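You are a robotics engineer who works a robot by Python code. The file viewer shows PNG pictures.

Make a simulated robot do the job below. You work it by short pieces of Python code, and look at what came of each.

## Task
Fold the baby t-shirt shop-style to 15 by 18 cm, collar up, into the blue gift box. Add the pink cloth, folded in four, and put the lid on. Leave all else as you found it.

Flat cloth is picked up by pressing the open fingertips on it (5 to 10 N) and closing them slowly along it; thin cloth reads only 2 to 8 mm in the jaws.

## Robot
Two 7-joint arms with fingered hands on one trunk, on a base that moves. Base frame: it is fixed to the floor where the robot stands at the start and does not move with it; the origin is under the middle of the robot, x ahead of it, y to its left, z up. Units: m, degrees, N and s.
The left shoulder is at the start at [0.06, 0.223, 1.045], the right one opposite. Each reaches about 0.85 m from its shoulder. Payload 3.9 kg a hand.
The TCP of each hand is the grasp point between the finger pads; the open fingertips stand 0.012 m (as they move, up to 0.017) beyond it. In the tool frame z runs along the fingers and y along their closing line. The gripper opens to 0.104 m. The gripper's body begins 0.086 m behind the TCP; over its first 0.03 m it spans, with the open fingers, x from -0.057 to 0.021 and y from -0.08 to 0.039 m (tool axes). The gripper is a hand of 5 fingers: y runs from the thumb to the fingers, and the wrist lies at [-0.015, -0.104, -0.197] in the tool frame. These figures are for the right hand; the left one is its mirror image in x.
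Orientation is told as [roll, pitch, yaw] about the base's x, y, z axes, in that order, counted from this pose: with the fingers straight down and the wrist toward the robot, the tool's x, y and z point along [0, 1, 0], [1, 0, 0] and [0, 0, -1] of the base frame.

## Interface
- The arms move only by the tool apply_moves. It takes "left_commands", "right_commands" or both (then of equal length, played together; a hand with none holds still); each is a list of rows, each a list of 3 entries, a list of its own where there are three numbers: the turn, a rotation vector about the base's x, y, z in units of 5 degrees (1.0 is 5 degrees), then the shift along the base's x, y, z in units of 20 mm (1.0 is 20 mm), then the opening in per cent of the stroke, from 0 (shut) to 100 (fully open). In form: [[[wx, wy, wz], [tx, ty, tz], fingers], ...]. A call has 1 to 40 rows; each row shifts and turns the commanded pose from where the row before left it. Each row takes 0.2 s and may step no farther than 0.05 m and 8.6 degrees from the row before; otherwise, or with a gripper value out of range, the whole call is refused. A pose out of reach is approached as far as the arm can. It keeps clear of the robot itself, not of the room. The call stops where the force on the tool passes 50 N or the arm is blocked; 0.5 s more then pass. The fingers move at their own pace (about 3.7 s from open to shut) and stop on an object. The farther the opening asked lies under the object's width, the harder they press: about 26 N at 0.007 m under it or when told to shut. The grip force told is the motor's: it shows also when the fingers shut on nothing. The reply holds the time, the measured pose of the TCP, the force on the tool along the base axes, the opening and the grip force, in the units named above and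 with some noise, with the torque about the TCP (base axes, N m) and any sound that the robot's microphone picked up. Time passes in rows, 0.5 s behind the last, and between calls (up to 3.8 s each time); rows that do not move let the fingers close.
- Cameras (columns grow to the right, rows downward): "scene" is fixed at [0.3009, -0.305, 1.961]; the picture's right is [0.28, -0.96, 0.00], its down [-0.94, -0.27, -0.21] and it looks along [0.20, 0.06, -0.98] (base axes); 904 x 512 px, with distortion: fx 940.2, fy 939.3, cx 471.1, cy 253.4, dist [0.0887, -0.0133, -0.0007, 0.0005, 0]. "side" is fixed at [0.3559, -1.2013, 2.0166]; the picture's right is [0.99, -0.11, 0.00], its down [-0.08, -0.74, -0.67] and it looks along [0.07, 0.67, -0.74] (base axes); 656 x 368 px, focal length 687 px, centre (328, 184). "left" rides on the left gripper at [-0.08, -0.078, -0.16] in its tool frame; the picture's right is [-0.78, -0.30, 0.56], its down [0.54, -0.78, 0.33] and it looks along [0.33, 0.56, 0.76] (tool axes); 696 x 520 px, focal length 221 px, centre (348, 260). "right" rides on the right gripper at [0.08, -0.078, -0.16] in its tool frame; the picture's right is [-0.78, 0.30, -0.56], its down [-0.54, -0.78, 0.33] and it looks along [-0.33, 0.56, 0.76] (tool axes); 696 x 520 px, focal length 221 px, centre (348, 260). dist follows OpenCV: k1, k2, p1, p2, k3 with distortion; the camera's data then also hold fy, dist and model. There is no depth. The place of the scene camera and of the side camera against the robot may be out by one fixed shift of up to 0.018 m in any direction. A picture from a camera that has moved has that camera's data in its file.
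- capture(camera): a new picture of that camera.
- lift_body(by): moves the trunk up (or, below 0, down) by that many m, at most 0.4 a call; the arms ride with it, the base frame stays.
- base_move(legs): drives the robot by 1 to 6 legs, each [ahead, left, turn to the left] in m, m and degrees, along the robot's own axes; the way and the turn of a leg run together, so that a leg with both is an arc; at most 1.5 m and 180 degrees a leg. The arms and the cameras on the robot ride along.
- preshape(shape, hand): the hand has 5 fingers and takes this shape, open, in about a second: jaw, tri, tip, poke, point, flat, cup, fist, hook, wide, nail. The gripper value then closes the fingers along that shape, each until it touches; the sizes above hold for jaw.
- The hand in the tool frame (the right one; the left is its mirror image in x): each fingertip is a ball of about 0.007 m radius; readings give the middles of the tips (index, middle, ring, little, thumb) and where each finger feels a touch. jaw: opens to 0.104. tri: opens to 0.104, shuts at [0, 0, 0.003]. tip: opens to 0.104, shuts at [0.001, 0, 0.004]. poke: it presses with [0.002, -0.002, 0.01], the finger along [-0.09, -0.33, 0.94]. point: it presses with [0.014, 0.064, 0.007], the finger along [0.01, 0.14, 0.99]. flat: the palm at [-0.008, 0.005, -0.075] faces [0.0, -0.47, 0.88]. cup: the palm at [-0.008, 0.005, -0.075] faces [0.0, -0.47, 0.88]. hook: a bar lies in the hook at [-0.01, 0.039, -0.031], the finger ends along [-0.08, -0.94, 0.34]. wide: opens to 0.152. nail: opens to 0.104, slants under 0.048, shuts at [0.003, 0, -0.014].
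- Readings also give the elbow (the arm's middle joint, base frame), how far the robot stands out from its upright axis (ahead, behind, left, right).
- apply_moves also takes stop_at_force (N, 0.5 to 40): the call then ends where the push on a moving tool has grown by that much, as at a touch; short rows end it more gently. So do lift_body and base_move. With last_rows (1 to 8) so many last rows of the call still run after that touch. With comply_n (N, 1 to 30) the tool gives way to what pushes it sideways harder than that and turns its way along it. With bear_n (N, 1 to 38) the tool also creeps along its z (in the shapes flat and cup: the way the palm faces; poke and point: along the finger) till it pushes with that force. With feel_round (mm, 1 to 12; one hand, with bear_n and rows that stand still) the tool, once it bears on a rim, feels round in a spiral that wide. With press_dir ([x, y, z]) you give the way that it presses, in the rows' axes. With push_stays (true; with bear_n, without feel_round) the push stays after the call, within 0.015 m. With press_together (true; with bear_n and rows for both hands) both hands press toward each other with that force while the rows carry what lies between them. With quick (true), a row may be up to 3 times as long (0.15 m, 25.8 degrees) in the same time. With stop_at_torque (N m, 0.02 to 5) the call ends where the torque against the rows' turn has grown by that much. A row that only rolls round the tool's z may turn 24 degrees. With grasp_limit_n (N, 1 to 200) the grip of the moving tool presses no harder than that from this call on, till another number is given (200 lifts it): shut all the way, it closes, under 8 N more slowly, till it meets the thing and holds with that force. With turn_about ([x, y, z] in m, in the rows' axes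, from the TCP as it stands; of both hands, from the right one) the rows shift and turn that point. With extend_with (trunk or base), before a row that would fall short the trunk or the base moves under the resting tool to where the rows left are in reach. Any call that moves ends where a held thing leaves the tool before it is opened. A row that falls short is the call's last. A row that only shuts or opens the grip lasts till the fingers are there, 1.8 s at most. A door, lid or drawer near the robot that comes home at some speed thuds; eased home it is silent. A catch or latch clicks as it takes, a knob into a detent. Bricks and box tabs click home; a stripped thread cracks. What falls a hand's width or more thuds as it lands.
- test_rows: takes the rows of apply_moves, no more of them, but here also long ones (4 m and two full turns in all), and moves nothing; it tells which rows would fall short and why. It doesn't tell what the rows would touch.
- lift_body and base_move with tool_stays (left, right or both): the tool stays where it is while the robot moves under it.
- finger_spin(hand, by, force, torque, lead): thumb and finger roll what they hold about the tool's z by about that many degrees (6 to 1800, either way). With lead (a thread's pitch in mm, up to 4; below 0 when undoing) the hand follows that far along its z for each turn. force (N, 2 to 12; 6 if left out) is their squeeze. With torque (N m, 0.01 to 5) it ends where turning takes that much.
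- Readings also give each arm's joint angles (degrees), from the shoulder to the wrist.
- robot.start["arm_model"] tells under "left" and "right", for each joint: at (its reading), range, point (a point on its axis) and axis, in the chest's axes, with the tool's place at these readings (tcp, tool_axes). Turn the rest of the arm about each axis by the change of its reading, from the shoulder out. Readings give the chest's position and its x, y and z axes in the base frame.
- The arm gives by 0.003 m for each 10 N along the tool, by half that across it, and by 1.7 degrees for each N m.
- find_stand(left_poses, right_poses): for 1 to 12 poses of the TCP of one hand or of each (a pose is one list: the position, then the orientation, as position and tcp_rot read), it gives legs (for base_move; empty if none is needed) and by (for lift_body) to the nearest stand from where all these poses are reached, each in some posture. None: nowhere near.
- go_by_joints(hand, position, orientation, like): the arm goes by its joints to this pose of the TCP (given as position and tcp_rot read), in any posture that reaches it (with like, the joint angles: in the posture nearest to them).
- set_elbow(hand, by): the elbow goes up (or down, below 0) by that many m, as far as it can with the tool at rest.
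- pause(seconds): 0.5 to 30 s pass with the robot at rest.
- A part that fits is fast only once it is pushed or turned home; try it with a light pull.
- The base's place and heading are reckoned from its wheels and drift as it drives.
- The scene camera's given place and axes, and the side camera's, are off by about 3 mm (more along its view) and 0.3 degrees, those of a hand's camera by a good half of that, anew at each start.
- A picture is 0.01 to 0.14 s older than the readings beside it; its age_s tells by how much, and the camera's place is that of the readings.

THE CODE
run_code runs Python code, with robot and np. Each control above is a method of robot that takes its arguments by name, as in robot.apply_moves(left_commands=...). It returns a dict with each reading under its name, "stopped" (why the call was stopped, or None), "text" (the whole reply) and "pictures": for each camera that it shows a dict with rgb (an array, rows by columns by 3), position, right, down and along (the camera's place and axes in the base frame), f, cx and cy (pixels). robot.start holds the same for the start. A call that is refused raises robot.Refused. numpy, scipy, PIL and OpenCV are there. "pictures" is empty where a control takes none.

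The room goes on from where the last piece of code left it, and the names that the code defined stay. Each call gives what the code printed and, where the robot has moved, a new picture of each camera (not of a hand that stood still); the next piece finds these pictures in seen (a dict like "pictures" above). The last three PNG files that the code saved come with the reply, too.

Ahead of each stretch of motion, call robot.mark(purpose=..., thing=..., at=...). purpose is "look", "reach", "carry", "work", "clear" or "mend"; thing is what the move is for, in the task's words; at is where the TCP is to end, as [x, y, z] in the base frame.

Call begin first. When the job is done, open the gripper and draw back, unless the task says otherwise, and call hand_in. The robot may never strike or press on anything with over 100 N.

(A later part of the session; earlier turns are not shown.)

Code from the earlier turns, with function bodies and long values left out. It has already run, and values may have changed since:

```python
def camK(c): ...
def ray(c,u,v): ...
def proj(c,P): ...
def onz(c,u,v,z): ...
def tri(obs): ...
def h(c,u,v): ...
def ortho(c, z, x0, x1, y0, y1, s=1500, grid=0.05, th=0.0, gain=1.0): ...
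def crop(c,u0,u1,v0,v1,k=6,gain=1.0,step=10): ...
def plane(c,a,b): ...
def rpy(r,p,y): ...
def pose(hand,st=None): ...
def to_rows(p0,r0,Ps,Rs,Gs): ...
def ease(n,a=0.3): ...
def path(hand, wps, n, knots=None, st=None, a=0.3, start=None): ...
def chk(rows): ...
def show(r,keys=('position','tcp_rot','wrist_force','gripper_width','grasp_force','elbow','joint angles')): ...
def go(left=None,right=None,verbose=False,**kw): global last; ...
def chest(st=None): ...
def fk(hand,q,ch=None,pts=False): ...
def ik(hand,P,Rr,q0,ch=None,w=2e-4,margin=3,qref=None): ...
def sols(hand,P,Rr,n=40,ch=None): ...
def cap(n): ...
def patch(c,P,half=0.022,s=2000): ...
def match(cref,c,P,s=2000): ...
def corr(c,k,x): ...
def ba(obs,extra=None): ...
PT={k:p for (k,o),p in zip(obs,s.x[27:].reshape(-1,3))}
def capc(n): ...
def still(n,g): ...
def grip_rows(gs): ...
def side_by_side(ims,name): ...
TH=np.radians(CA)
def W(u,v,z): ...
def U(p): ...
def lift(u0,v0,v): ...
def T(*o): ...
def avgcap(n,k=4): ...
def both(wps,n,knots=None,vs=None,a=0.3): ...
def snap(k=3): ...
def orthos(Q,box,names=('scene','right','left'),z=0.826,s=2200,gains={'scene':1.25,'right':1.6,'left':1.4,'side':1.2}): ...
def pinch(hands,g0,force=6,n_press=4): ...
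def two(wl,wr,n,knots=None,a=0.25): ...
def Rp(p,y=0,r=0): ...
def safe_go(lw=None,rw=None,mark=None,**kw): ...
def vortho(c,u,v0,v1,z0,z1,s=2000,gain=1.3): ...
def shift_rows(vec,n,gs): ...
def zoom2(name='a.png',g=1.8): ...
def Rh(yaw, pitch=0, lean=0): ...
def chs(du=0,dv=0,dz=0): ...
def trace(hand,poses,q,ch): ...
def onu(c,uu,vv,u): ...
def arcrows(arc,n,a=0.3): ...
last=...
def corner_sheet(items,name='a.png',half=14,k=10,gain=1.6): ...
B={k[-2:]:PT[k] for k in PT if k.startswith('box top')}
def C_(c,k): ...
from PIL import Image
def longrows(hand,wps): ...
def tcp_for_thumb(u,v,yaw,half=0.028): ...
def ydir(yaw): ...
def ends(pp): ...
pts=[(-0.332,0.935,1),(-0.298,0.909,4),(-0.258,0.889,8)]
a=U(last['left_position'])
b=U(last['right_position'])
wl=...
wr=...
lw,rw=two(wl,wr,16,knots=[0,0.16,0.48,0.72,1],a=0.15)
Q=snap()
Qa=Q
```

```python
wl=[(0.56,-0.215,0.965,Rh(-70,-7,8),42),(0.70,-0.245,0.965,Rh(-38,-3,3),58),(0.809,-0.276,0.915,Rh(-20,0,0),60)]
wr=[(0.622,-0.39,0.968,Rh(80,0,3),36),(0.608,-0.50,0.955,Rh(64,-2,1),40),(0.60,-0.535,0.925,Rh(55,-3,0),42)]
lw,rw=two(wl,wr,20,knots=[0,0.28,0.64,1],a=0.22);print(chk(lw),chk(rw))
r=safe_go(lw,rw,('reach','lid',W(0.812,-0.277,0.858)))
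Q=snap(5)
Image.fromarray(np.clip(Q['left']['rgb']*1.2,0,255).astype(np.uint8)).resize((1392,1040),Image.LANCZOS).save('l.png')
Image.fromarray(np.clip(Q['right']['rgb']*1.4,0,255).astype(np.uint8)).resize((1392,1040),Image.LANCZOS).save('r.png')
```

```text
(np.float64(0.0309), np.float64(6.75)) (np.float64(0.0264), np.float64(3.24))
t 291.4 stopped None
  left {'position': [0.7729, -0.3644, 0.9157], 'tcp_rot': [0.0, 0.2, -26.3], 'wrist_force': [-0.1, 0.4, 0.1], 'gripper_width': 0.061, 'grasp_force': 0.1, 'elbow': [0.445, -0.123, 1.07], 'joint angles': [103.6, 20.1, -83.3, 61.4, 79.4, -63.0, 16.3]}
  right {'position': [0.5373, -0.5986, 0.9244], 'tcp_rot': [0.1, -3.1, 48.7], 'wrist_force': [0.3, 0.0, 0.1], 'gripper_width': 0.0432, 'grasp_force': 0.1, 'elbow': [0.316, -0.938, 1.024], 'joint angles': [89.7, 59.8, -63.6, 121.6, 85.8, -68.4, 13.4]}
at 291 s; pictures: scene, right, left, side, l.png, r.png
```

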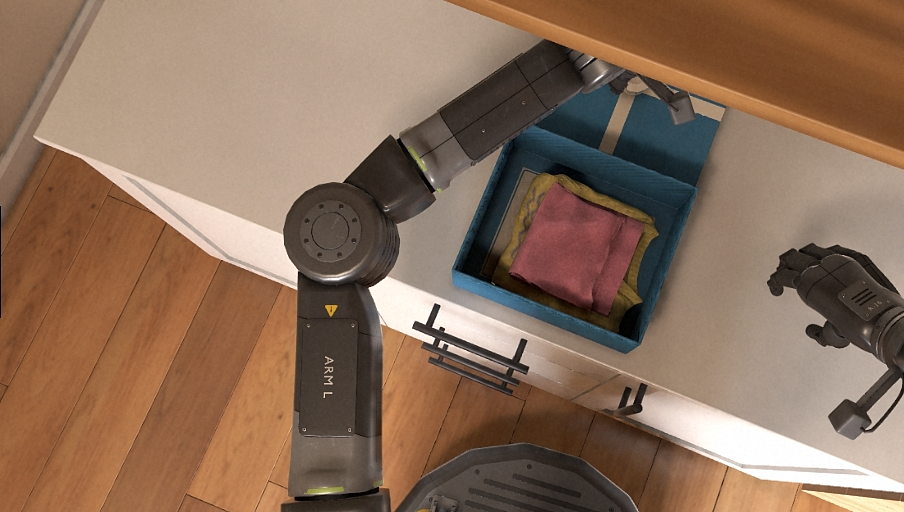

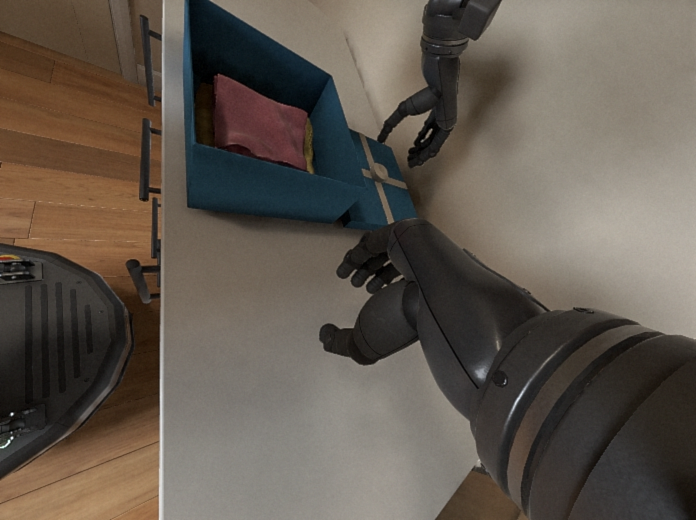

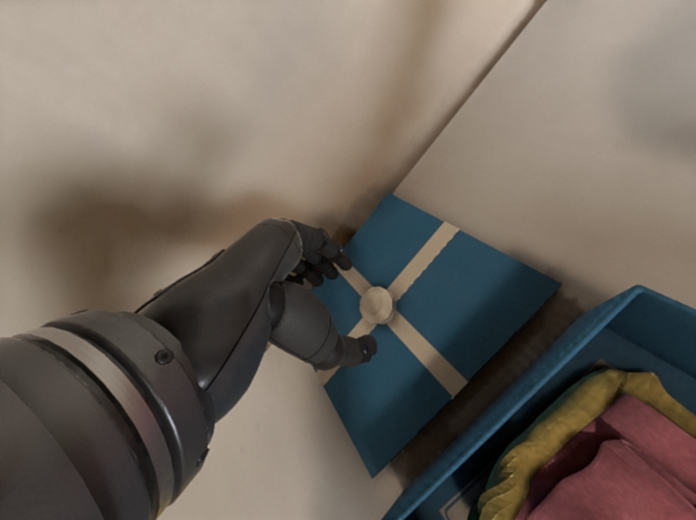

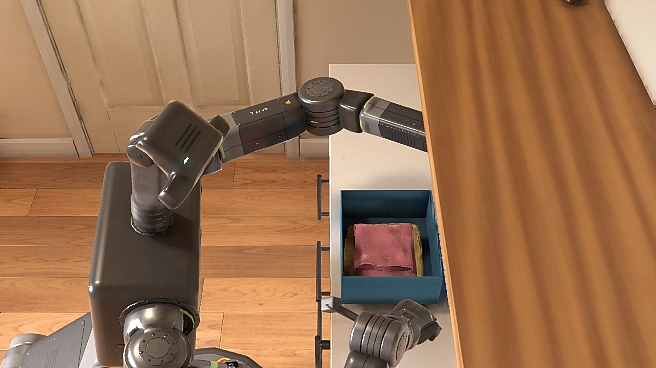

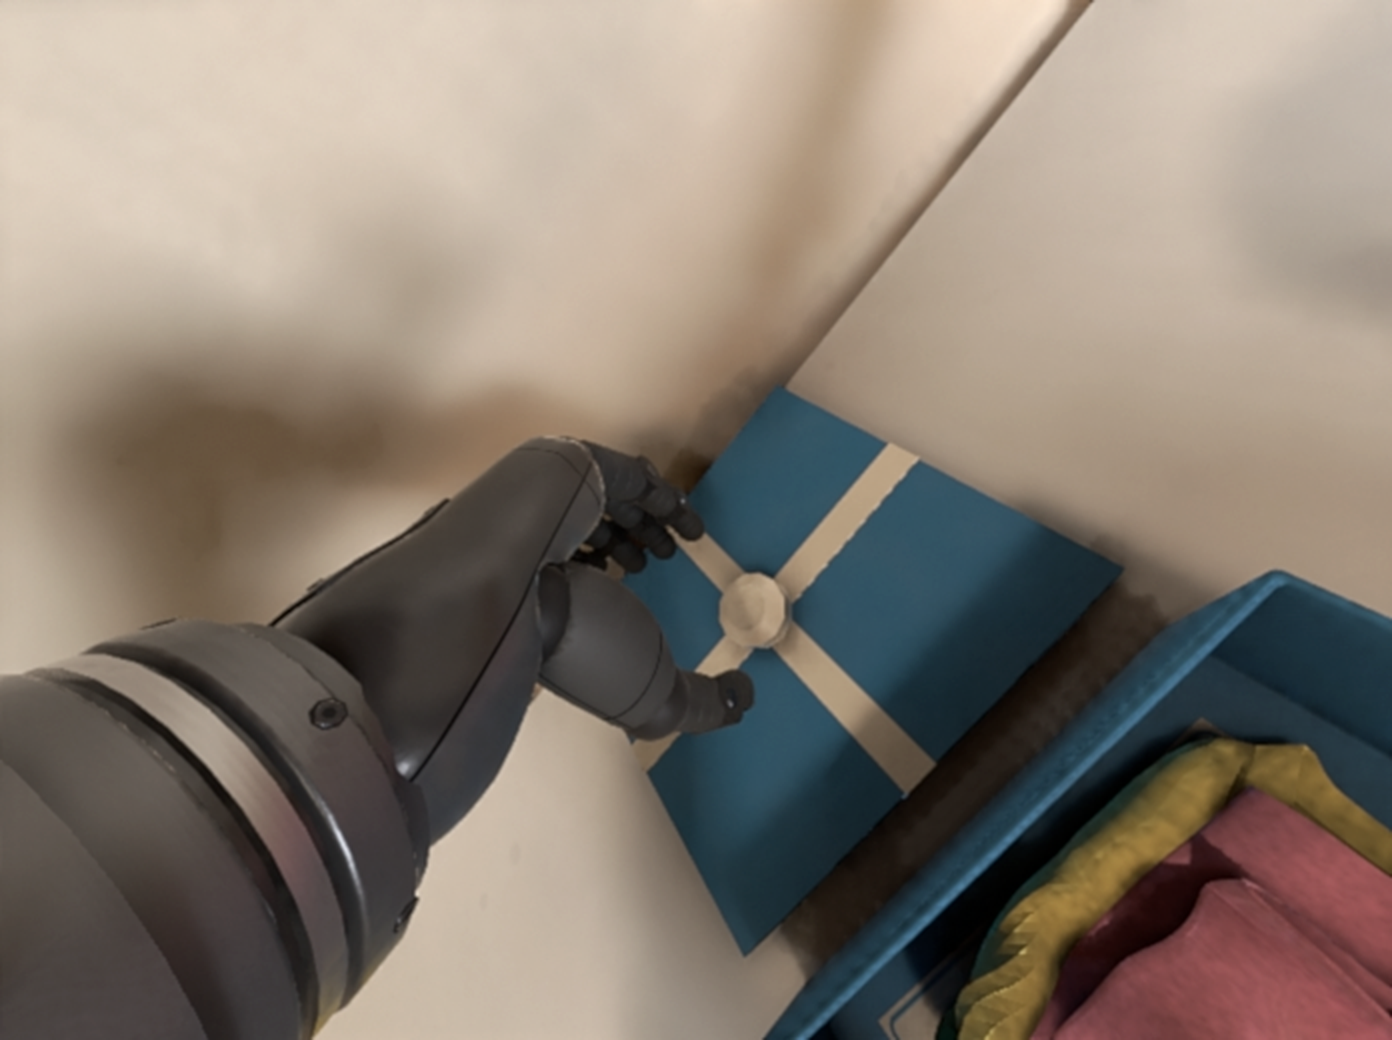

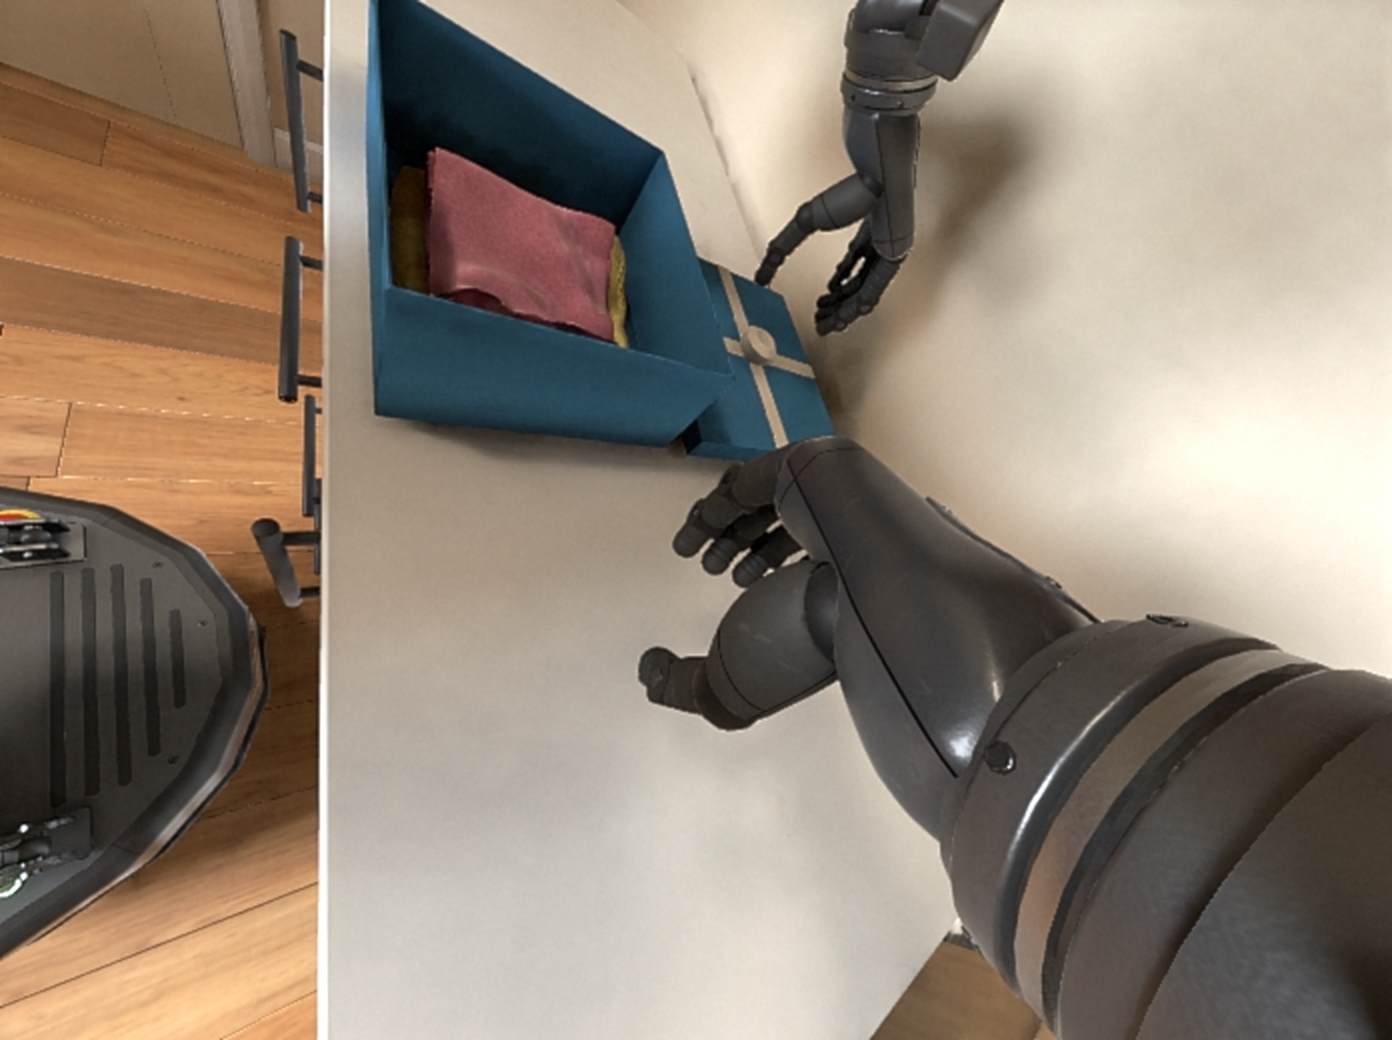

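```python
Qb=Q
lidc={'NL':W(0.712,-0.163,0.845),'NR':W(0.712,-0.392,0.845),'FR':W(0.912,-0.392,0.845),'FL':W(0.912,-0.163,0.845)}
boxc={'NL':W(0.497,-0.168,0.915),'NR':W(0.497,-0.391,0.915),'FR':W(0.692,-0.391,0.915),'FL':W(0.692,-0.168,0.915)}
corner_sheet([(Q['left'],lidc['NL']),(Q['left'],lidc['NR']),(Q['left'],lidc['FR']),(Q['left'],W(0.812,-0.277,0.864)),(Q['left'],boxc['FR']),(Q['right'],W(0.812,-0.277,0.864)),
 (Q['right'],lidc['NR']),(Q['right'],lidc['FL']),(Qa['right'],lidc['FR']),(Qa['left'],lidc['FL']),(Qa['left'],lidc['NL']),(Qa['right'],W(0.812,-0.277,0.864))],name='a.png',half=15,k=10,gain=1.7)
corner_sheet([(Q['scene'],boxc[k]) for k in('NL','NR','FR')]+[(Qa['scene'],boxc['FL'])]+[(Q['side'],boxc[k]) for k in('NL','NR','FR','FL')]+[(Q['right'],boxc[k]) for k in('NR','FR','FL')]+[(Qa['right'],boxc['NR'])],name='b.png',half=10,k=14,gain=1.7)
ortho(Q['scene'],0.85,0.48,0.72,-0.41,-0.15,s=4000,th=TH,gain=1.6).save('c.png')
```

```text
at 291 s; pictures: a.png, b.png, c.png
```

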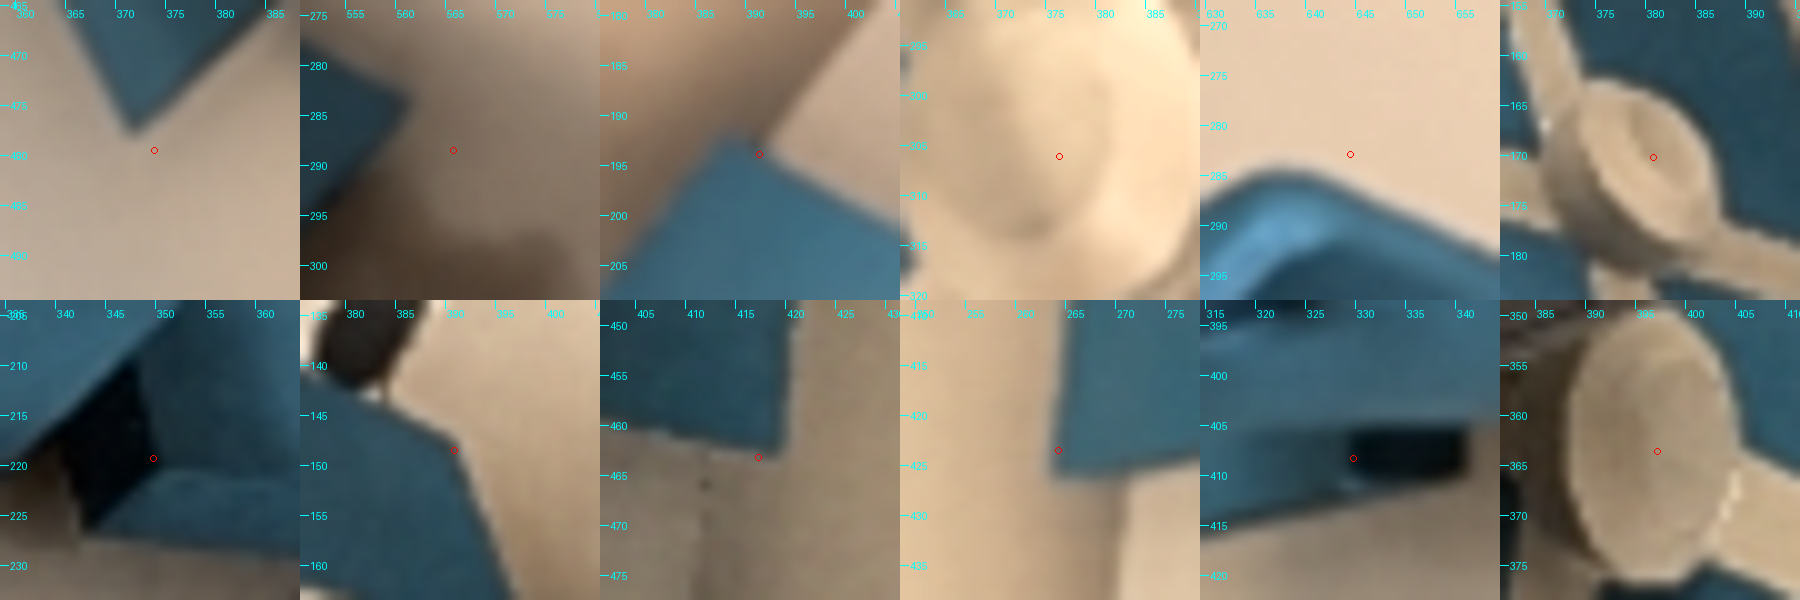

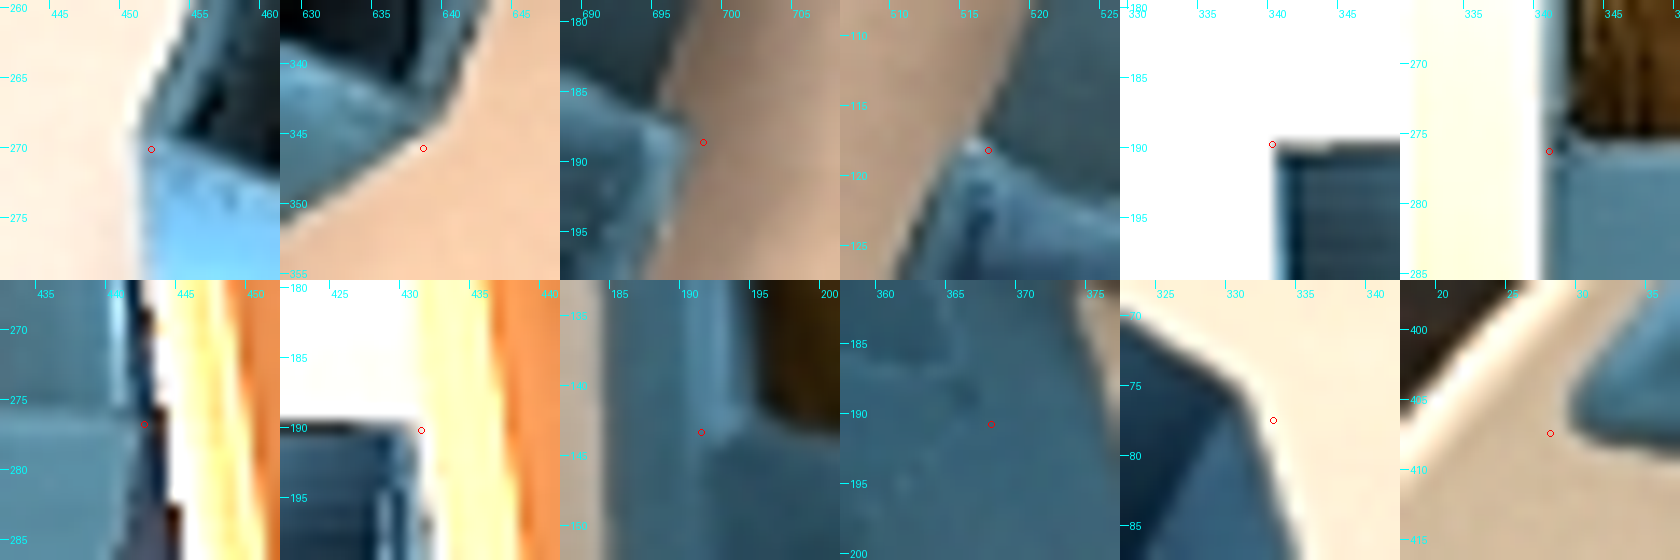

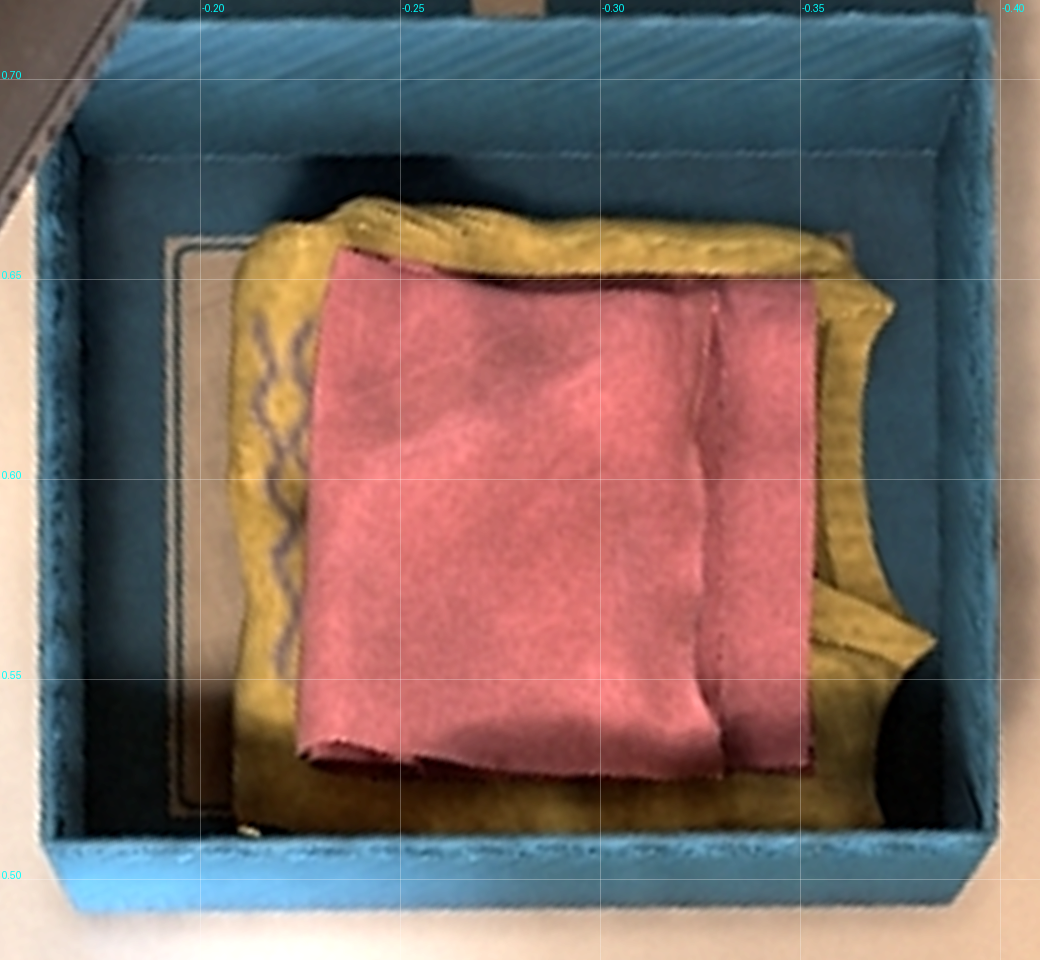

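```python
from scipy.optimize import least_squares
SG={'NL':(-1,1),'NR':(-1,-1),'FR':(1,-1),'FL':(1,1)}
def rc(x,k,z=None):
    a=np.radians(x[2]);du,dv=SG[k][0]*x[3]/2,SG[k][1]*x[4]/2
    return W(x[0]+du*np.cos(a)-dv*np.sin(a),x[1]+du*np.sin(a)+dv*np.cos(a),x[5] if z is None else z)
def fitrect(obs,x0,fix={}):
    def full(x):
        x=np.array(x)
        for i,v in fix.items():x[i]=v
        return x
    def f(x):
        x=full(x);return np.concatenate([(proj(c,rc(x,k))[0]-np.array(p))*np.linalg.norm(rc(x,k)-c['position'])/c['f']*1000 for c,k,p in obs])
    s=least_squares(f,x0,x_scale=[.001,.001,.3,.001,.001,.001]);print(np.round(full(s.x),4),np.round(f(s.x),1));return full(s.x)
lo=[(Qb['left'],'NL',(371,478)),(Qb['left'],'NR',(561,283.7)),(Qb['left'],'FR',(388,191.3)),(Qb['right'],'NR',(350,220.5)),(Qb['right'],'FL',(390.7,147.5)),(Qa['right'],'FR',(419.3,463.3)),(Qa['left'],'FL',(263.3,426.3)),(Qa['left'],'NL',(329,411.5))]
LID=fitrect(lo,[0.812,-0.277,0,0.2,0.23,0.845])
fitrect(lo[:3],LID,{5:LID[5]})
print('knob',U(tri([(Qb['left'],373.5,303.5),(Qb['right'],379.5,170.3),(Qa['right'],396.7,363),(Qa['scene'],634,76.5)])[0]))
print('lid bottom',U(tri([(Qb['right'],342.6,226.7),(Qb['left'],561,283.7)])[0]),U(onz(Qb['right'],342.6,226.7,0.82)),U(onz(Qa['left'],341,410,0.82)))
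bo=[(Qb['scene'],'NL',(451.3,269.5)),(Qb['scene'],'NR',(639.2,344.2)),(Qb['scene'],'FR',(697.2,187.3)),(Qa['scene'],'FL',(515.7,117.3)),
(Qb['side'],'NL',(340.5,189.6)),(Qb['side'],'NR',(341,276.3)),(Qb['side'],'FL',(431.3,189.6)),
(Qb['right'],'NR',(190.5,142)),(Qb['right'],'FL',(331.5,75)),(Qb['left'],'FR',(638,283.7)),(Qa['right'],'NR',(29,407.5)),(Qa['right'],'FR',(330.5,459)),(Qa['left'],'FL',(295,404))]
BOX=fitrect(bo,[0.595,-0.2795,0,0.195,0.223,0.915])
fitrect(bo[:4],BOX,{5:BOX[5]});fitrect(bo[7:],BOX)
# lid yaw and sides from the scene camera alone (ribbon ends and side edges)
for p in [(548,42.5),(542.3,55.5),(725.3,107.5),(720.3,119.5),(516.8,116.5)]: print(np.round(U(onz(Qa['scene'],*p,LID[5])),4))
print(Qb['left'].keys())
```

```text
[ 0.816  -0.2759  0.4144  0.202   0.2334  0.8443] [-0.4  0.7  0.2  0.6  1.1  2.1  2.7  0.2  1.7  1.1 -0.1  0.3  0.3  0.9  0.6 -0.6]
[ 0.8175 -0.2765  0.3936  0.2044  0.2335  0.8443] [-0.2 -0.2  0.5 -0.2 -0.3  0.6]
knob [ 0.816  -0.2749  0.8601]
lid bottom [ 0.714  -0.3967  0.8249] [ 0.7147 -0.3916  0.82  ] [ 0.7172 -0.161   0.82  ]
[ 0.5941 -0.2781  0.4766  0.1953  0.2236  0.9152] [-0.2  1.8 -0.6  1.7  0.2  0.2 -1.1  1.2 -1.7 -0.3  0.7 -0.3 -0.7 -0.7  1.7  1.2  2.4  2.1  1.3  1.   0.5 -0.4  1.2  0.4 -1.4  1. ]
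[ 0.5954 -0.2781  0.3244  0.1944  0.2234  0.9152] [ 0.4 -0.2 -0.5  0.1  0.5 -0.3 -0.4  0.3]
[ 0.5933 -0.2782  0.7289  0.1955  0.2231  0.9152] [ 1.1  1.3  1.2  1.2  0.8  2.  -0.9 -0.   1.3 -0.7 -0.6  0.9]
[ 0.8252 -0.1597  0.8443]
[ 0.8063 -0.1595  0.8443]
[ 0.8277 -0.3941  0.8443]
[ 0.8107 -0.3937  0.8443]
[ 0.7194 -0.1601  0.8443]
dict_keys(['position', 'right', 'down', 'along', 'f', 'cx', 'cy', 'age_s', 'rgb'])
at 291 s; pictures: none, as the robot has not moved
```

```python
RK=Rh(-20,0,0)
lw=path('left',[(W(0.8155,-0.2773,0.885),RK,56),(W(0.816,-0.2775,0.858),RK,52)],8,a=0.3)
r=safe_go(lw,None,('reach','lid',W(0.816,-0.2775,0.858)))
print(U(last['left_position']))
if r['stopped'] is None and abs(last['left_wrist_force'][2])<3:
    r=go(left=grip_rows([44,38,32,26,20,20,20]),grasp_limit_n=22,verbose=True)
Q=snap(4)
side_by_side([crop(Q['left'],290,430,230,370,k=6,gain=1.6),crop(Q['right'],330,440,110,230,k=7,gain=1.8)],'a.png')
```

```text
t 293.3 stopped None
  left {'position': [0.7793, -0.3667, 0.8575], 'tcp_rot': [0.0, 0.2, -26.3], 'wrist_force': [-0.2, 0.3, 0.2], 'gripper_width': 0.0554, 'grasp_force': 0.1, 'elbow': [0.447, -0.127, 1.039], 'joint angles': [97.9, 19.4, -84.0, 60.3, 76.0, -58.0, 16.4]}
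  right {'position': [0.5373, -0.5987, 0.9246], 'tcp_rot': [0.0, -3.2, 48.7], 'wrist_force': [0.2, -0.1, 0.1], 'gripper_width': 0.0432, 'grasp_force': 0.0, 'elbow': [0.316, -0.938, 1.024], 'joint angles': [89.7, 59.8, -63.6, 121.6, 85.8, -68.4, 13.5]}
[ 0.8153 -0.2775  0.8575]
time_s: 295.3
left_position: [0.7795, -0.3668, 0.8578]
left_tcp_rot: [0.0, 0.1, -26.3]
left_wrist_force: [0.3, 0.3, 0.6]
left_mean force: [0.04, 0.44, 0.28]
left_torque: [-0.09, -0.05, -0.04]
left_gripper_width: 0.0321
left_grasp_force: 22.3
left_shape: jaw
left_fingertips: [[-0.0069, 0.0263, 0.0036], [0.0111, 0.0247, 0.0036], [0.0278, 0.0203, 0.0003], [0.0432, 0.0228, -0.0124], [0.001, -0.0222, 0.0017]]
left_touch: [[-0.0056, 0.0219, 0.0041], [0.0089, 0.0213, 0.0036], -, -, [-0.0002, -0.0175, 0.001]]
left_joint angles: [97.9, 19.5, -84.0, 60.4, 75.9, -57.9, 16.4]
left_elbow: [0.447, -0.126, 1.039]
right_position: [0.5373, -0.5987, 0.9246]
right_tcp_rot: [0.0, -3.2, 48.7]
right_wrist_force: [0.2, 0.0, 0.2]
right_mean force: [0.2, 0.0, 0.18]
right_torque: [0.0, 0.04, 0.03]
right_gripper_width: 0.0432
right_grasp_force: 0.1
right_shape: jaw
right_fingertips: [[0.0059, 0.0283, 0.0044], [-0.0106, 0.0289, 0.0039], [-0.028, 0.0288, 0.0009], [-0.0434, 0.031, -0.0119], [-0.0004, -0.0286, 0.0021]]
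right_joint angles: [89.7, 59.8, -63.6, 121.6, 85.8, -68.4, 13.4]
right_elbow: [0.316, -0.938, 1.024]
left joints allow a turn about the tool's z of: [40.0, -80.0]
trunk travel left (down, up): [-0.172, 0.219]
robot x, y, heading: [0.0707, -0.4377, 0.7]
stands out: [0.77, 0.42, 0.38, 0.57]
chest position: [0.097, -0.4437, 1.0536]
chest axes: [[0.9848, 0.0074, -0.1735], [-0.0074, 1.0, 0.0009], [0.1735, 0.0004, 0.9848]]
at 295 s; pictures: scene, left, side, a.png
```

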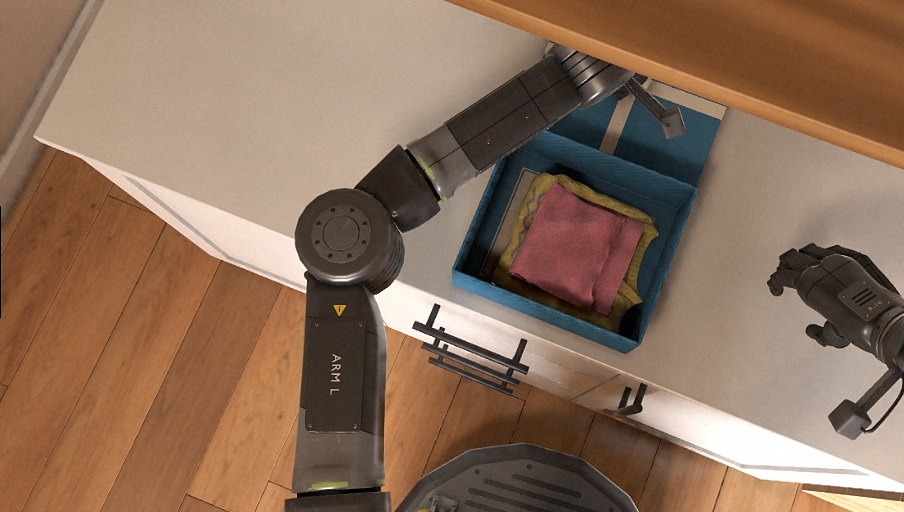

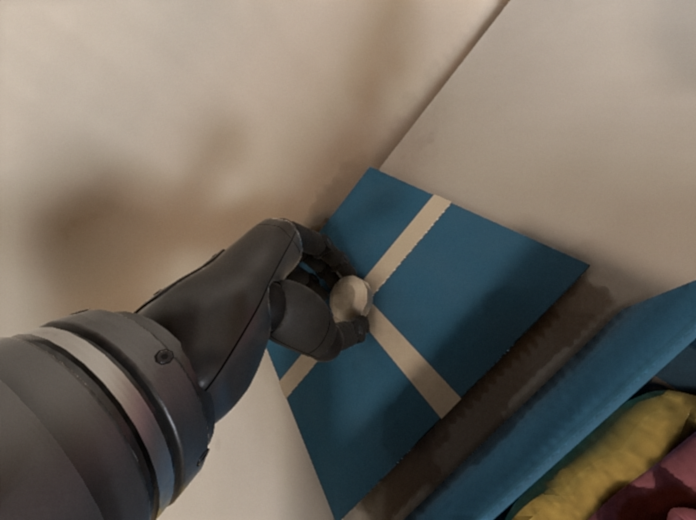

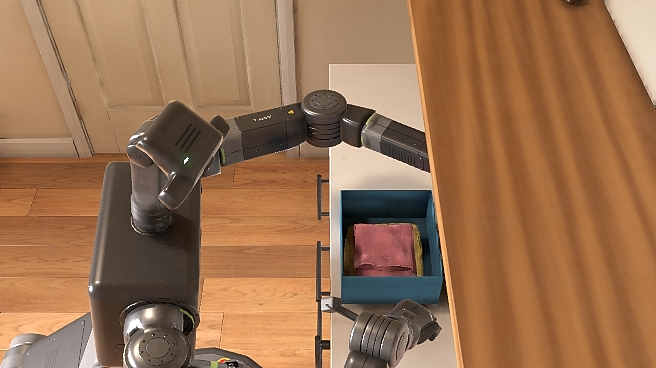

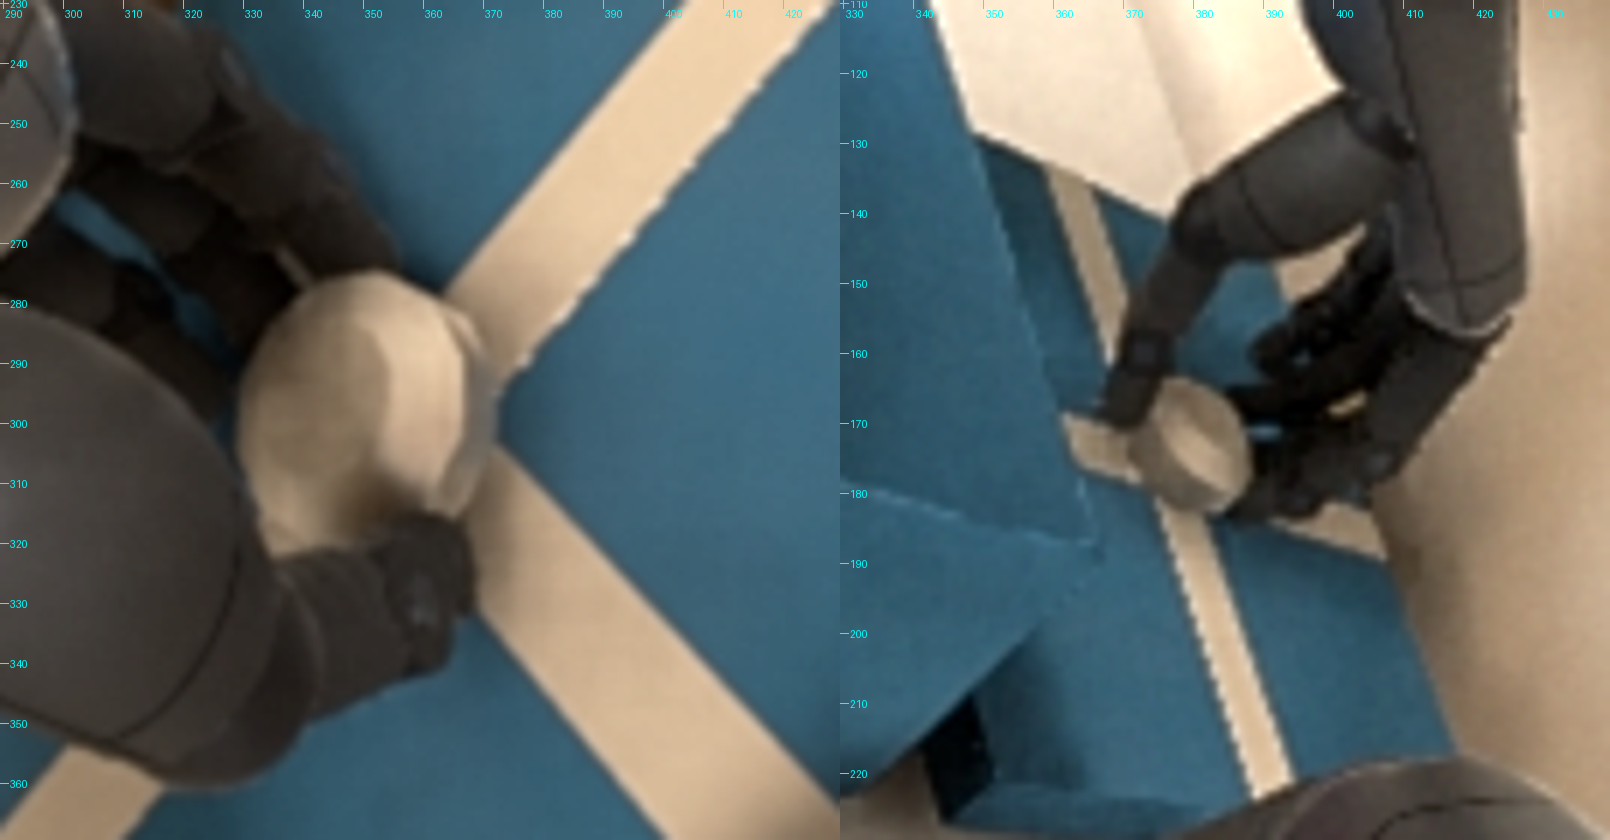

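```python
Qg=Q
lw=path('left',[(W(0.814,-0.2775,0.88),RK,20),(W(0.810,-0.2775,0.945),RK,20),(W(0.803,-0.2777,0.972),RK,20)],12,a=0.3)
r=safe_go(lw,None,('carry','lid',W(0.594,-0.279,0.932)))
Q=snap(4)
side_by_side([Image.fromarray(Qg['left']['rgb']),Image.fromarray(Q['left']['rgb'])],'a.png')
print(r.get('left_touch'))
```

```text
t 298.1 stopped None
  left {'position': [0.7673, -0.3659, 0.9715], 'tcp_rot': [0.0, 0.2, -26.3], 'wrist_force': [0.0, 0.6, -0.6], 'gripper_width': 0.0319, 'grasp_force': 21.8, 'elbow': [0.443, -0.128, 1.099], 'joint angles': [108.7, 19.2, -81.8, 59.8, 82.3, -68.0, 15.3]}
  right {'position': [0.5374, -0.5987, 0.9245], 'tcp_rot': [0.1, -3.2, 48.7], 'wrist_force': [0.1, -0.1, 0.3], 'gripper_width': 0.0432, 'grasp_force': 0.1, 'elbow': [0.316, -0.938, 1.024], 'joint angles': [89.7, 59.8, -63.6, 121.6, 85.8, -68.4, 13.4]}
[[-0.0048, 0.0219, 0.0041], [0.0087, 0.02, 0.0041], None, None, [0.0002, -0.0169, 0.0014]]
at 298 s; pictures: scene, left, side, a.png
```

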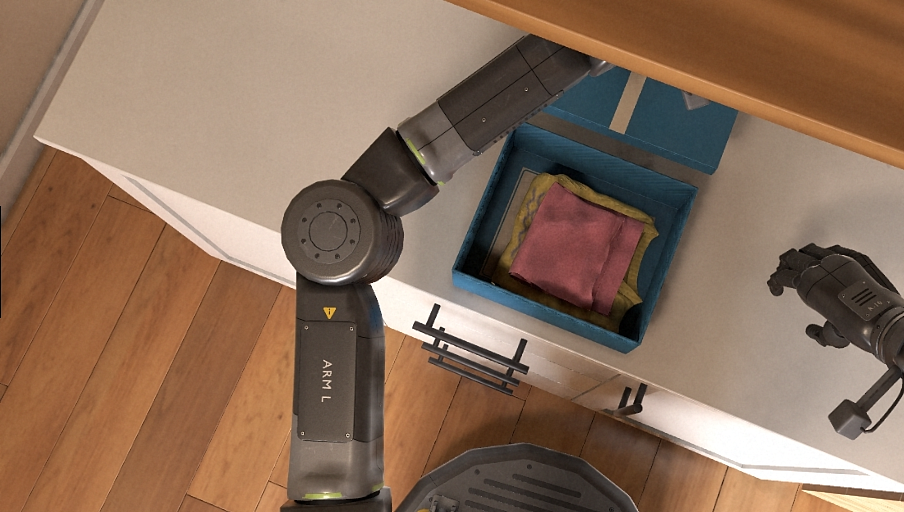

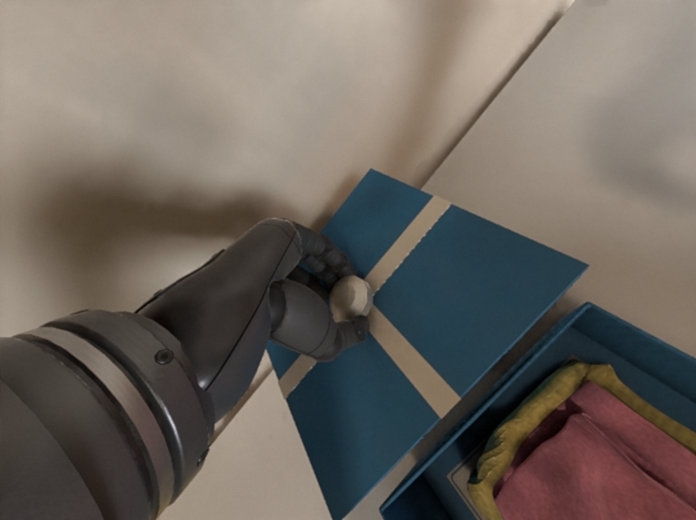

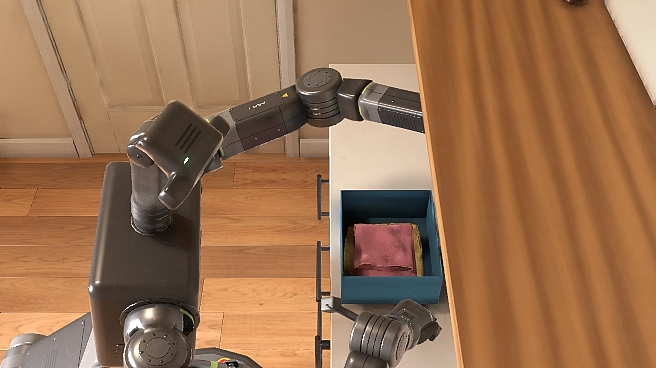

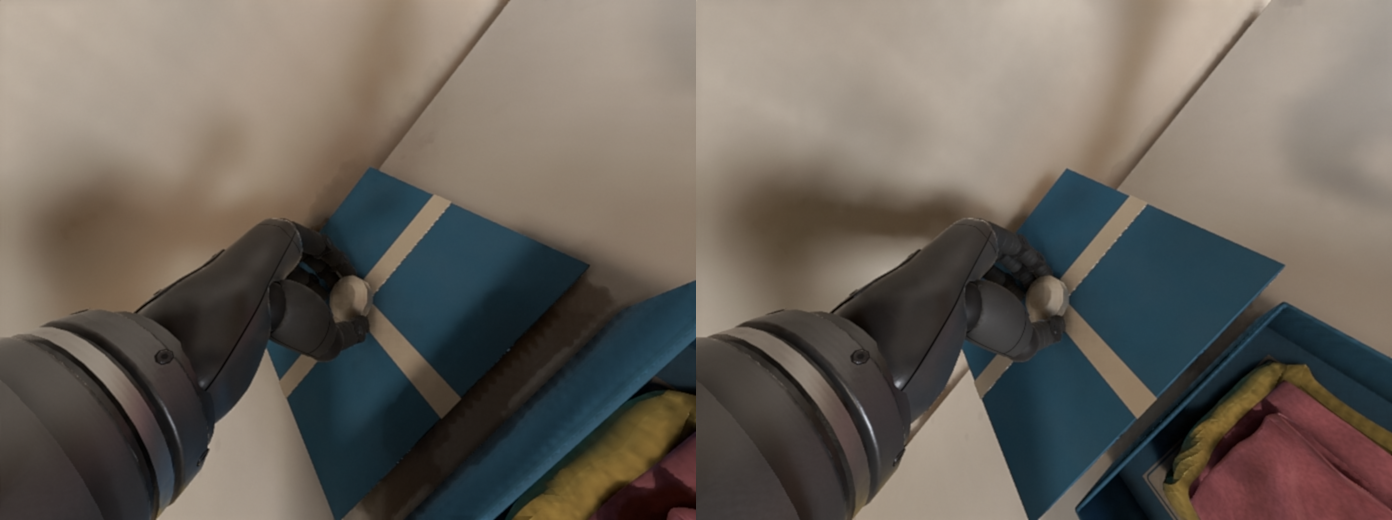

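```python
lw=path('left',[(W(0.70,-0.2785,0.978),RK,20),(W(0.612,-0.2792,0.972),RK,20),(W(0.594,-0.2795,0.961),RK,20)],15,knots=[0,0.45,0.86,1],a=0.3)
r=safe_go(lw,None,('carry','lid',W(0.594,-0.2795,0.932)))
Q=snap(5);print(U(last['left_position']))
x=np.array([0.5945,-0.278,0.4,0.203,0.2335,0.8443+0.961-0.8578])
corner_sheet([(Q['scene'],rc(x,k)) for k in('NL','NR','FR','FL')]+[(Q['side'],rc(x,k)) for k in('NL','NR')]+[(Q['side'],rc(x,k)) for k in('FR','FL')]+[(Q['right'],rc(x,k)) for k in('NR','FR','FL')]+[(Q['left'],rc(x,'FR')),(Q['left'],rc(x,'NR'))]+[(Q['right'],rc(x,k,x[5]-0.0243)) for k in('NR','FR')]+[(Q['scene'],rc(x,k,x[5]-0.0243)) for k in('NL','NR')]+[(Q['side'],rc(x,'NR',x[5]-0.0243))],name='a.png',half=10,k=14,gain=1.7)
```

```text
t 301.2 stopped None
  left {'position': [0.5589, -0.3438, 0.9612], 'tcp_rot': [-0.1, -0.1, -26.5], 'wrist_force': [0.2, 0.7, -0.3], 'gripper_width': 0.0319, 'grasp_force': 22.4, 'elbow': [0.373, -0.002, 1.099], 'joint angles': [110.9, 44.4, -81.4, 117.5, 77.2, -75.5, 49.0]}
  right {'position': [0.5373, -0.5982, 0.9247], 'tcp_rot': [0.0, -3.1, 48.7], 'wrist_force': [0.1, 0.1, 0.3], 'gripper_width': 0.0432, 'grasp_force': 0.0, 'elbow': [0.316, -0.939, 1.028], 'joint angles': [90.9, 60.0, -65.3, 121.4, 86.1, -67.6, 13.4]}
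[ 0.5937 -0.2794  0.9612]
at 301 s; pictures: scene, left, side, a.png
```

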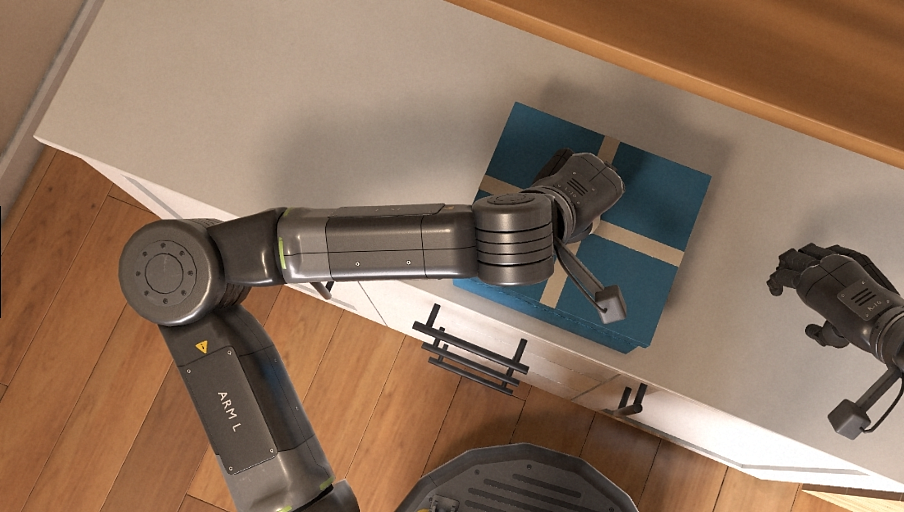

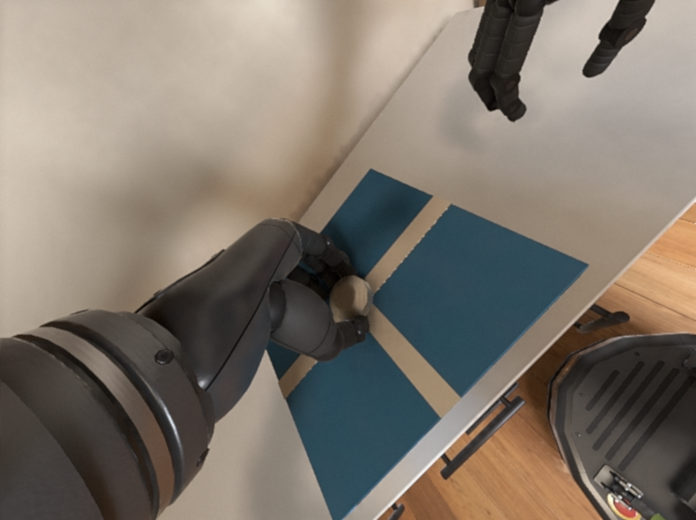

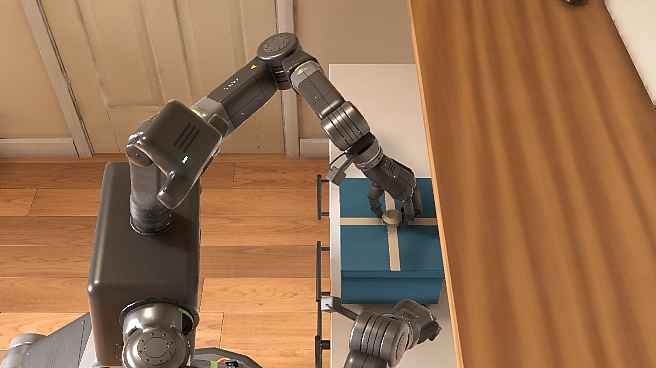

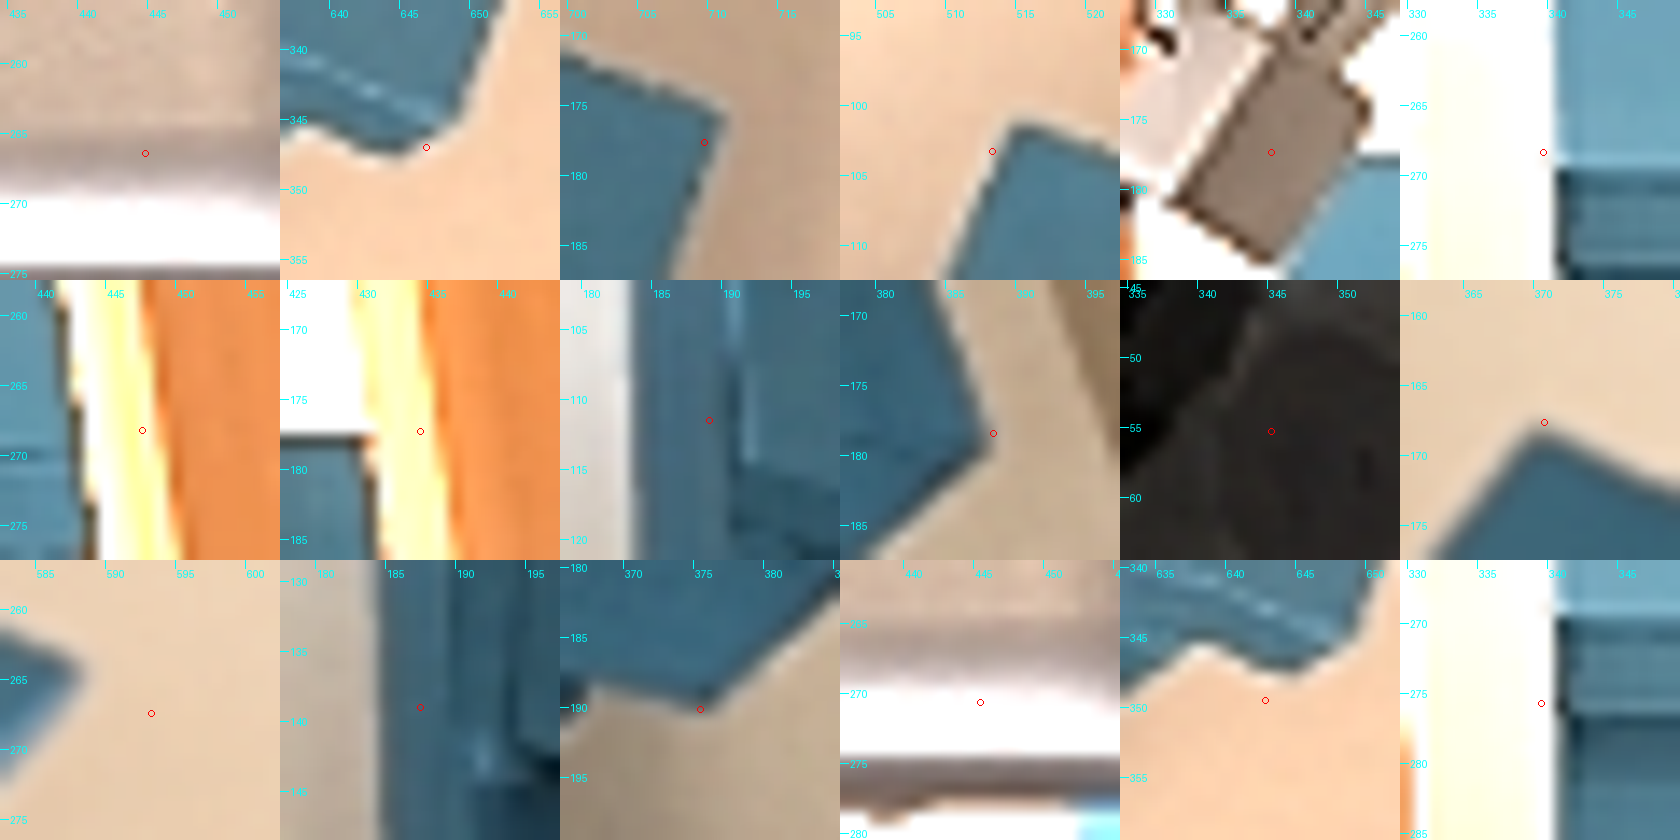

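```python
lo2=[(Q['scene'],'NR',(649.2,345.2)),(Q['scene'],'FR',(711,175.3)),(Q['scene'],'FL',(515,100.8)),(Q['side'],'NR',(340.7,269.3)),(Q['right'],'NR',(191.5,115)),(Q['right'],'FR',(388.5,179.5)),(Q['left'],'FR',(370.3,168.3)),(Q['left'],'NR',(588.6,264.7))]
L2=fitrect(lo2,x)
fitrect(lo2[:3],x,{5:0.9475})
fitrect(lo2[4:6],x,{5:0.9475,3:0.2035,4:0.2335})
fitrect(lo2[6:],x,{5:0.9475,3:0.2035,4:0.2335})
print('box')
fitrect(bo[:4],BOX,{5:0.9152});fitrect(bo[7:9],BOX,{5:0.9152,3:0.1945,4:0.2234})
for k,p,pb in(('NR',(191.5,115),(190.5,142)),): print(U(onz(Q['right'],*p,0.9475)),U(onz(Qb['right'],*pb,0.9152)))
side_by_side([crop(Q['right'],170,240,95,165,k=12,gain=2.4),crop(Q['right'],330,400,160,230,k=12,gain=2.2)],'a.png')
side_by_side([crop(Q['side'],330,450,255,310,k=8,gain=1.8),crop(Q['scene'],590,670,305,360,k=8,gain=1.8)],'b.png')
```

```text
[ 0.5969 -0.2785  0.4959  0.2042  0.2334  0.9459] [-1.4  0.6 -0.3  0.3 -0.4  1.2  0.2 -0.3  1.1  0.4  1.2  0.7 -0.4 -0.9  0.4  0.7]
[ 0.5974 -0.2788  0.5095  0.2037  0.2336  0.9475] [-0.4 -0.2  0.6 -0.2 -0.2  0.4]
[ 0.5945 -0.2797  0.9619  0.2035  0.2335  0.9475] [-0.5  0.   1.2 -0.4]
[ 0.5963 -0.2778  0.6087  0.2035  0.2335  0.9475] [-1.4 -1.1  0.5  0.5]
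box
[ 0.5954 -0.2781  0.3244  0.1944  0.2234  0.9152] [ 0.4 -0.2 -0.5  0.1  0.5 -0.3 -0.4  0.3]
[ 0.5925 -0.2774  0.5383  0.1945  0.2234  0.9152] [ 0. -0. -0.  0.]
[ 0.495  -0.3979  0.9475] [ 0.4963 -0.39    0.9152]
at 301 s; pictures: a.png, b.png
```

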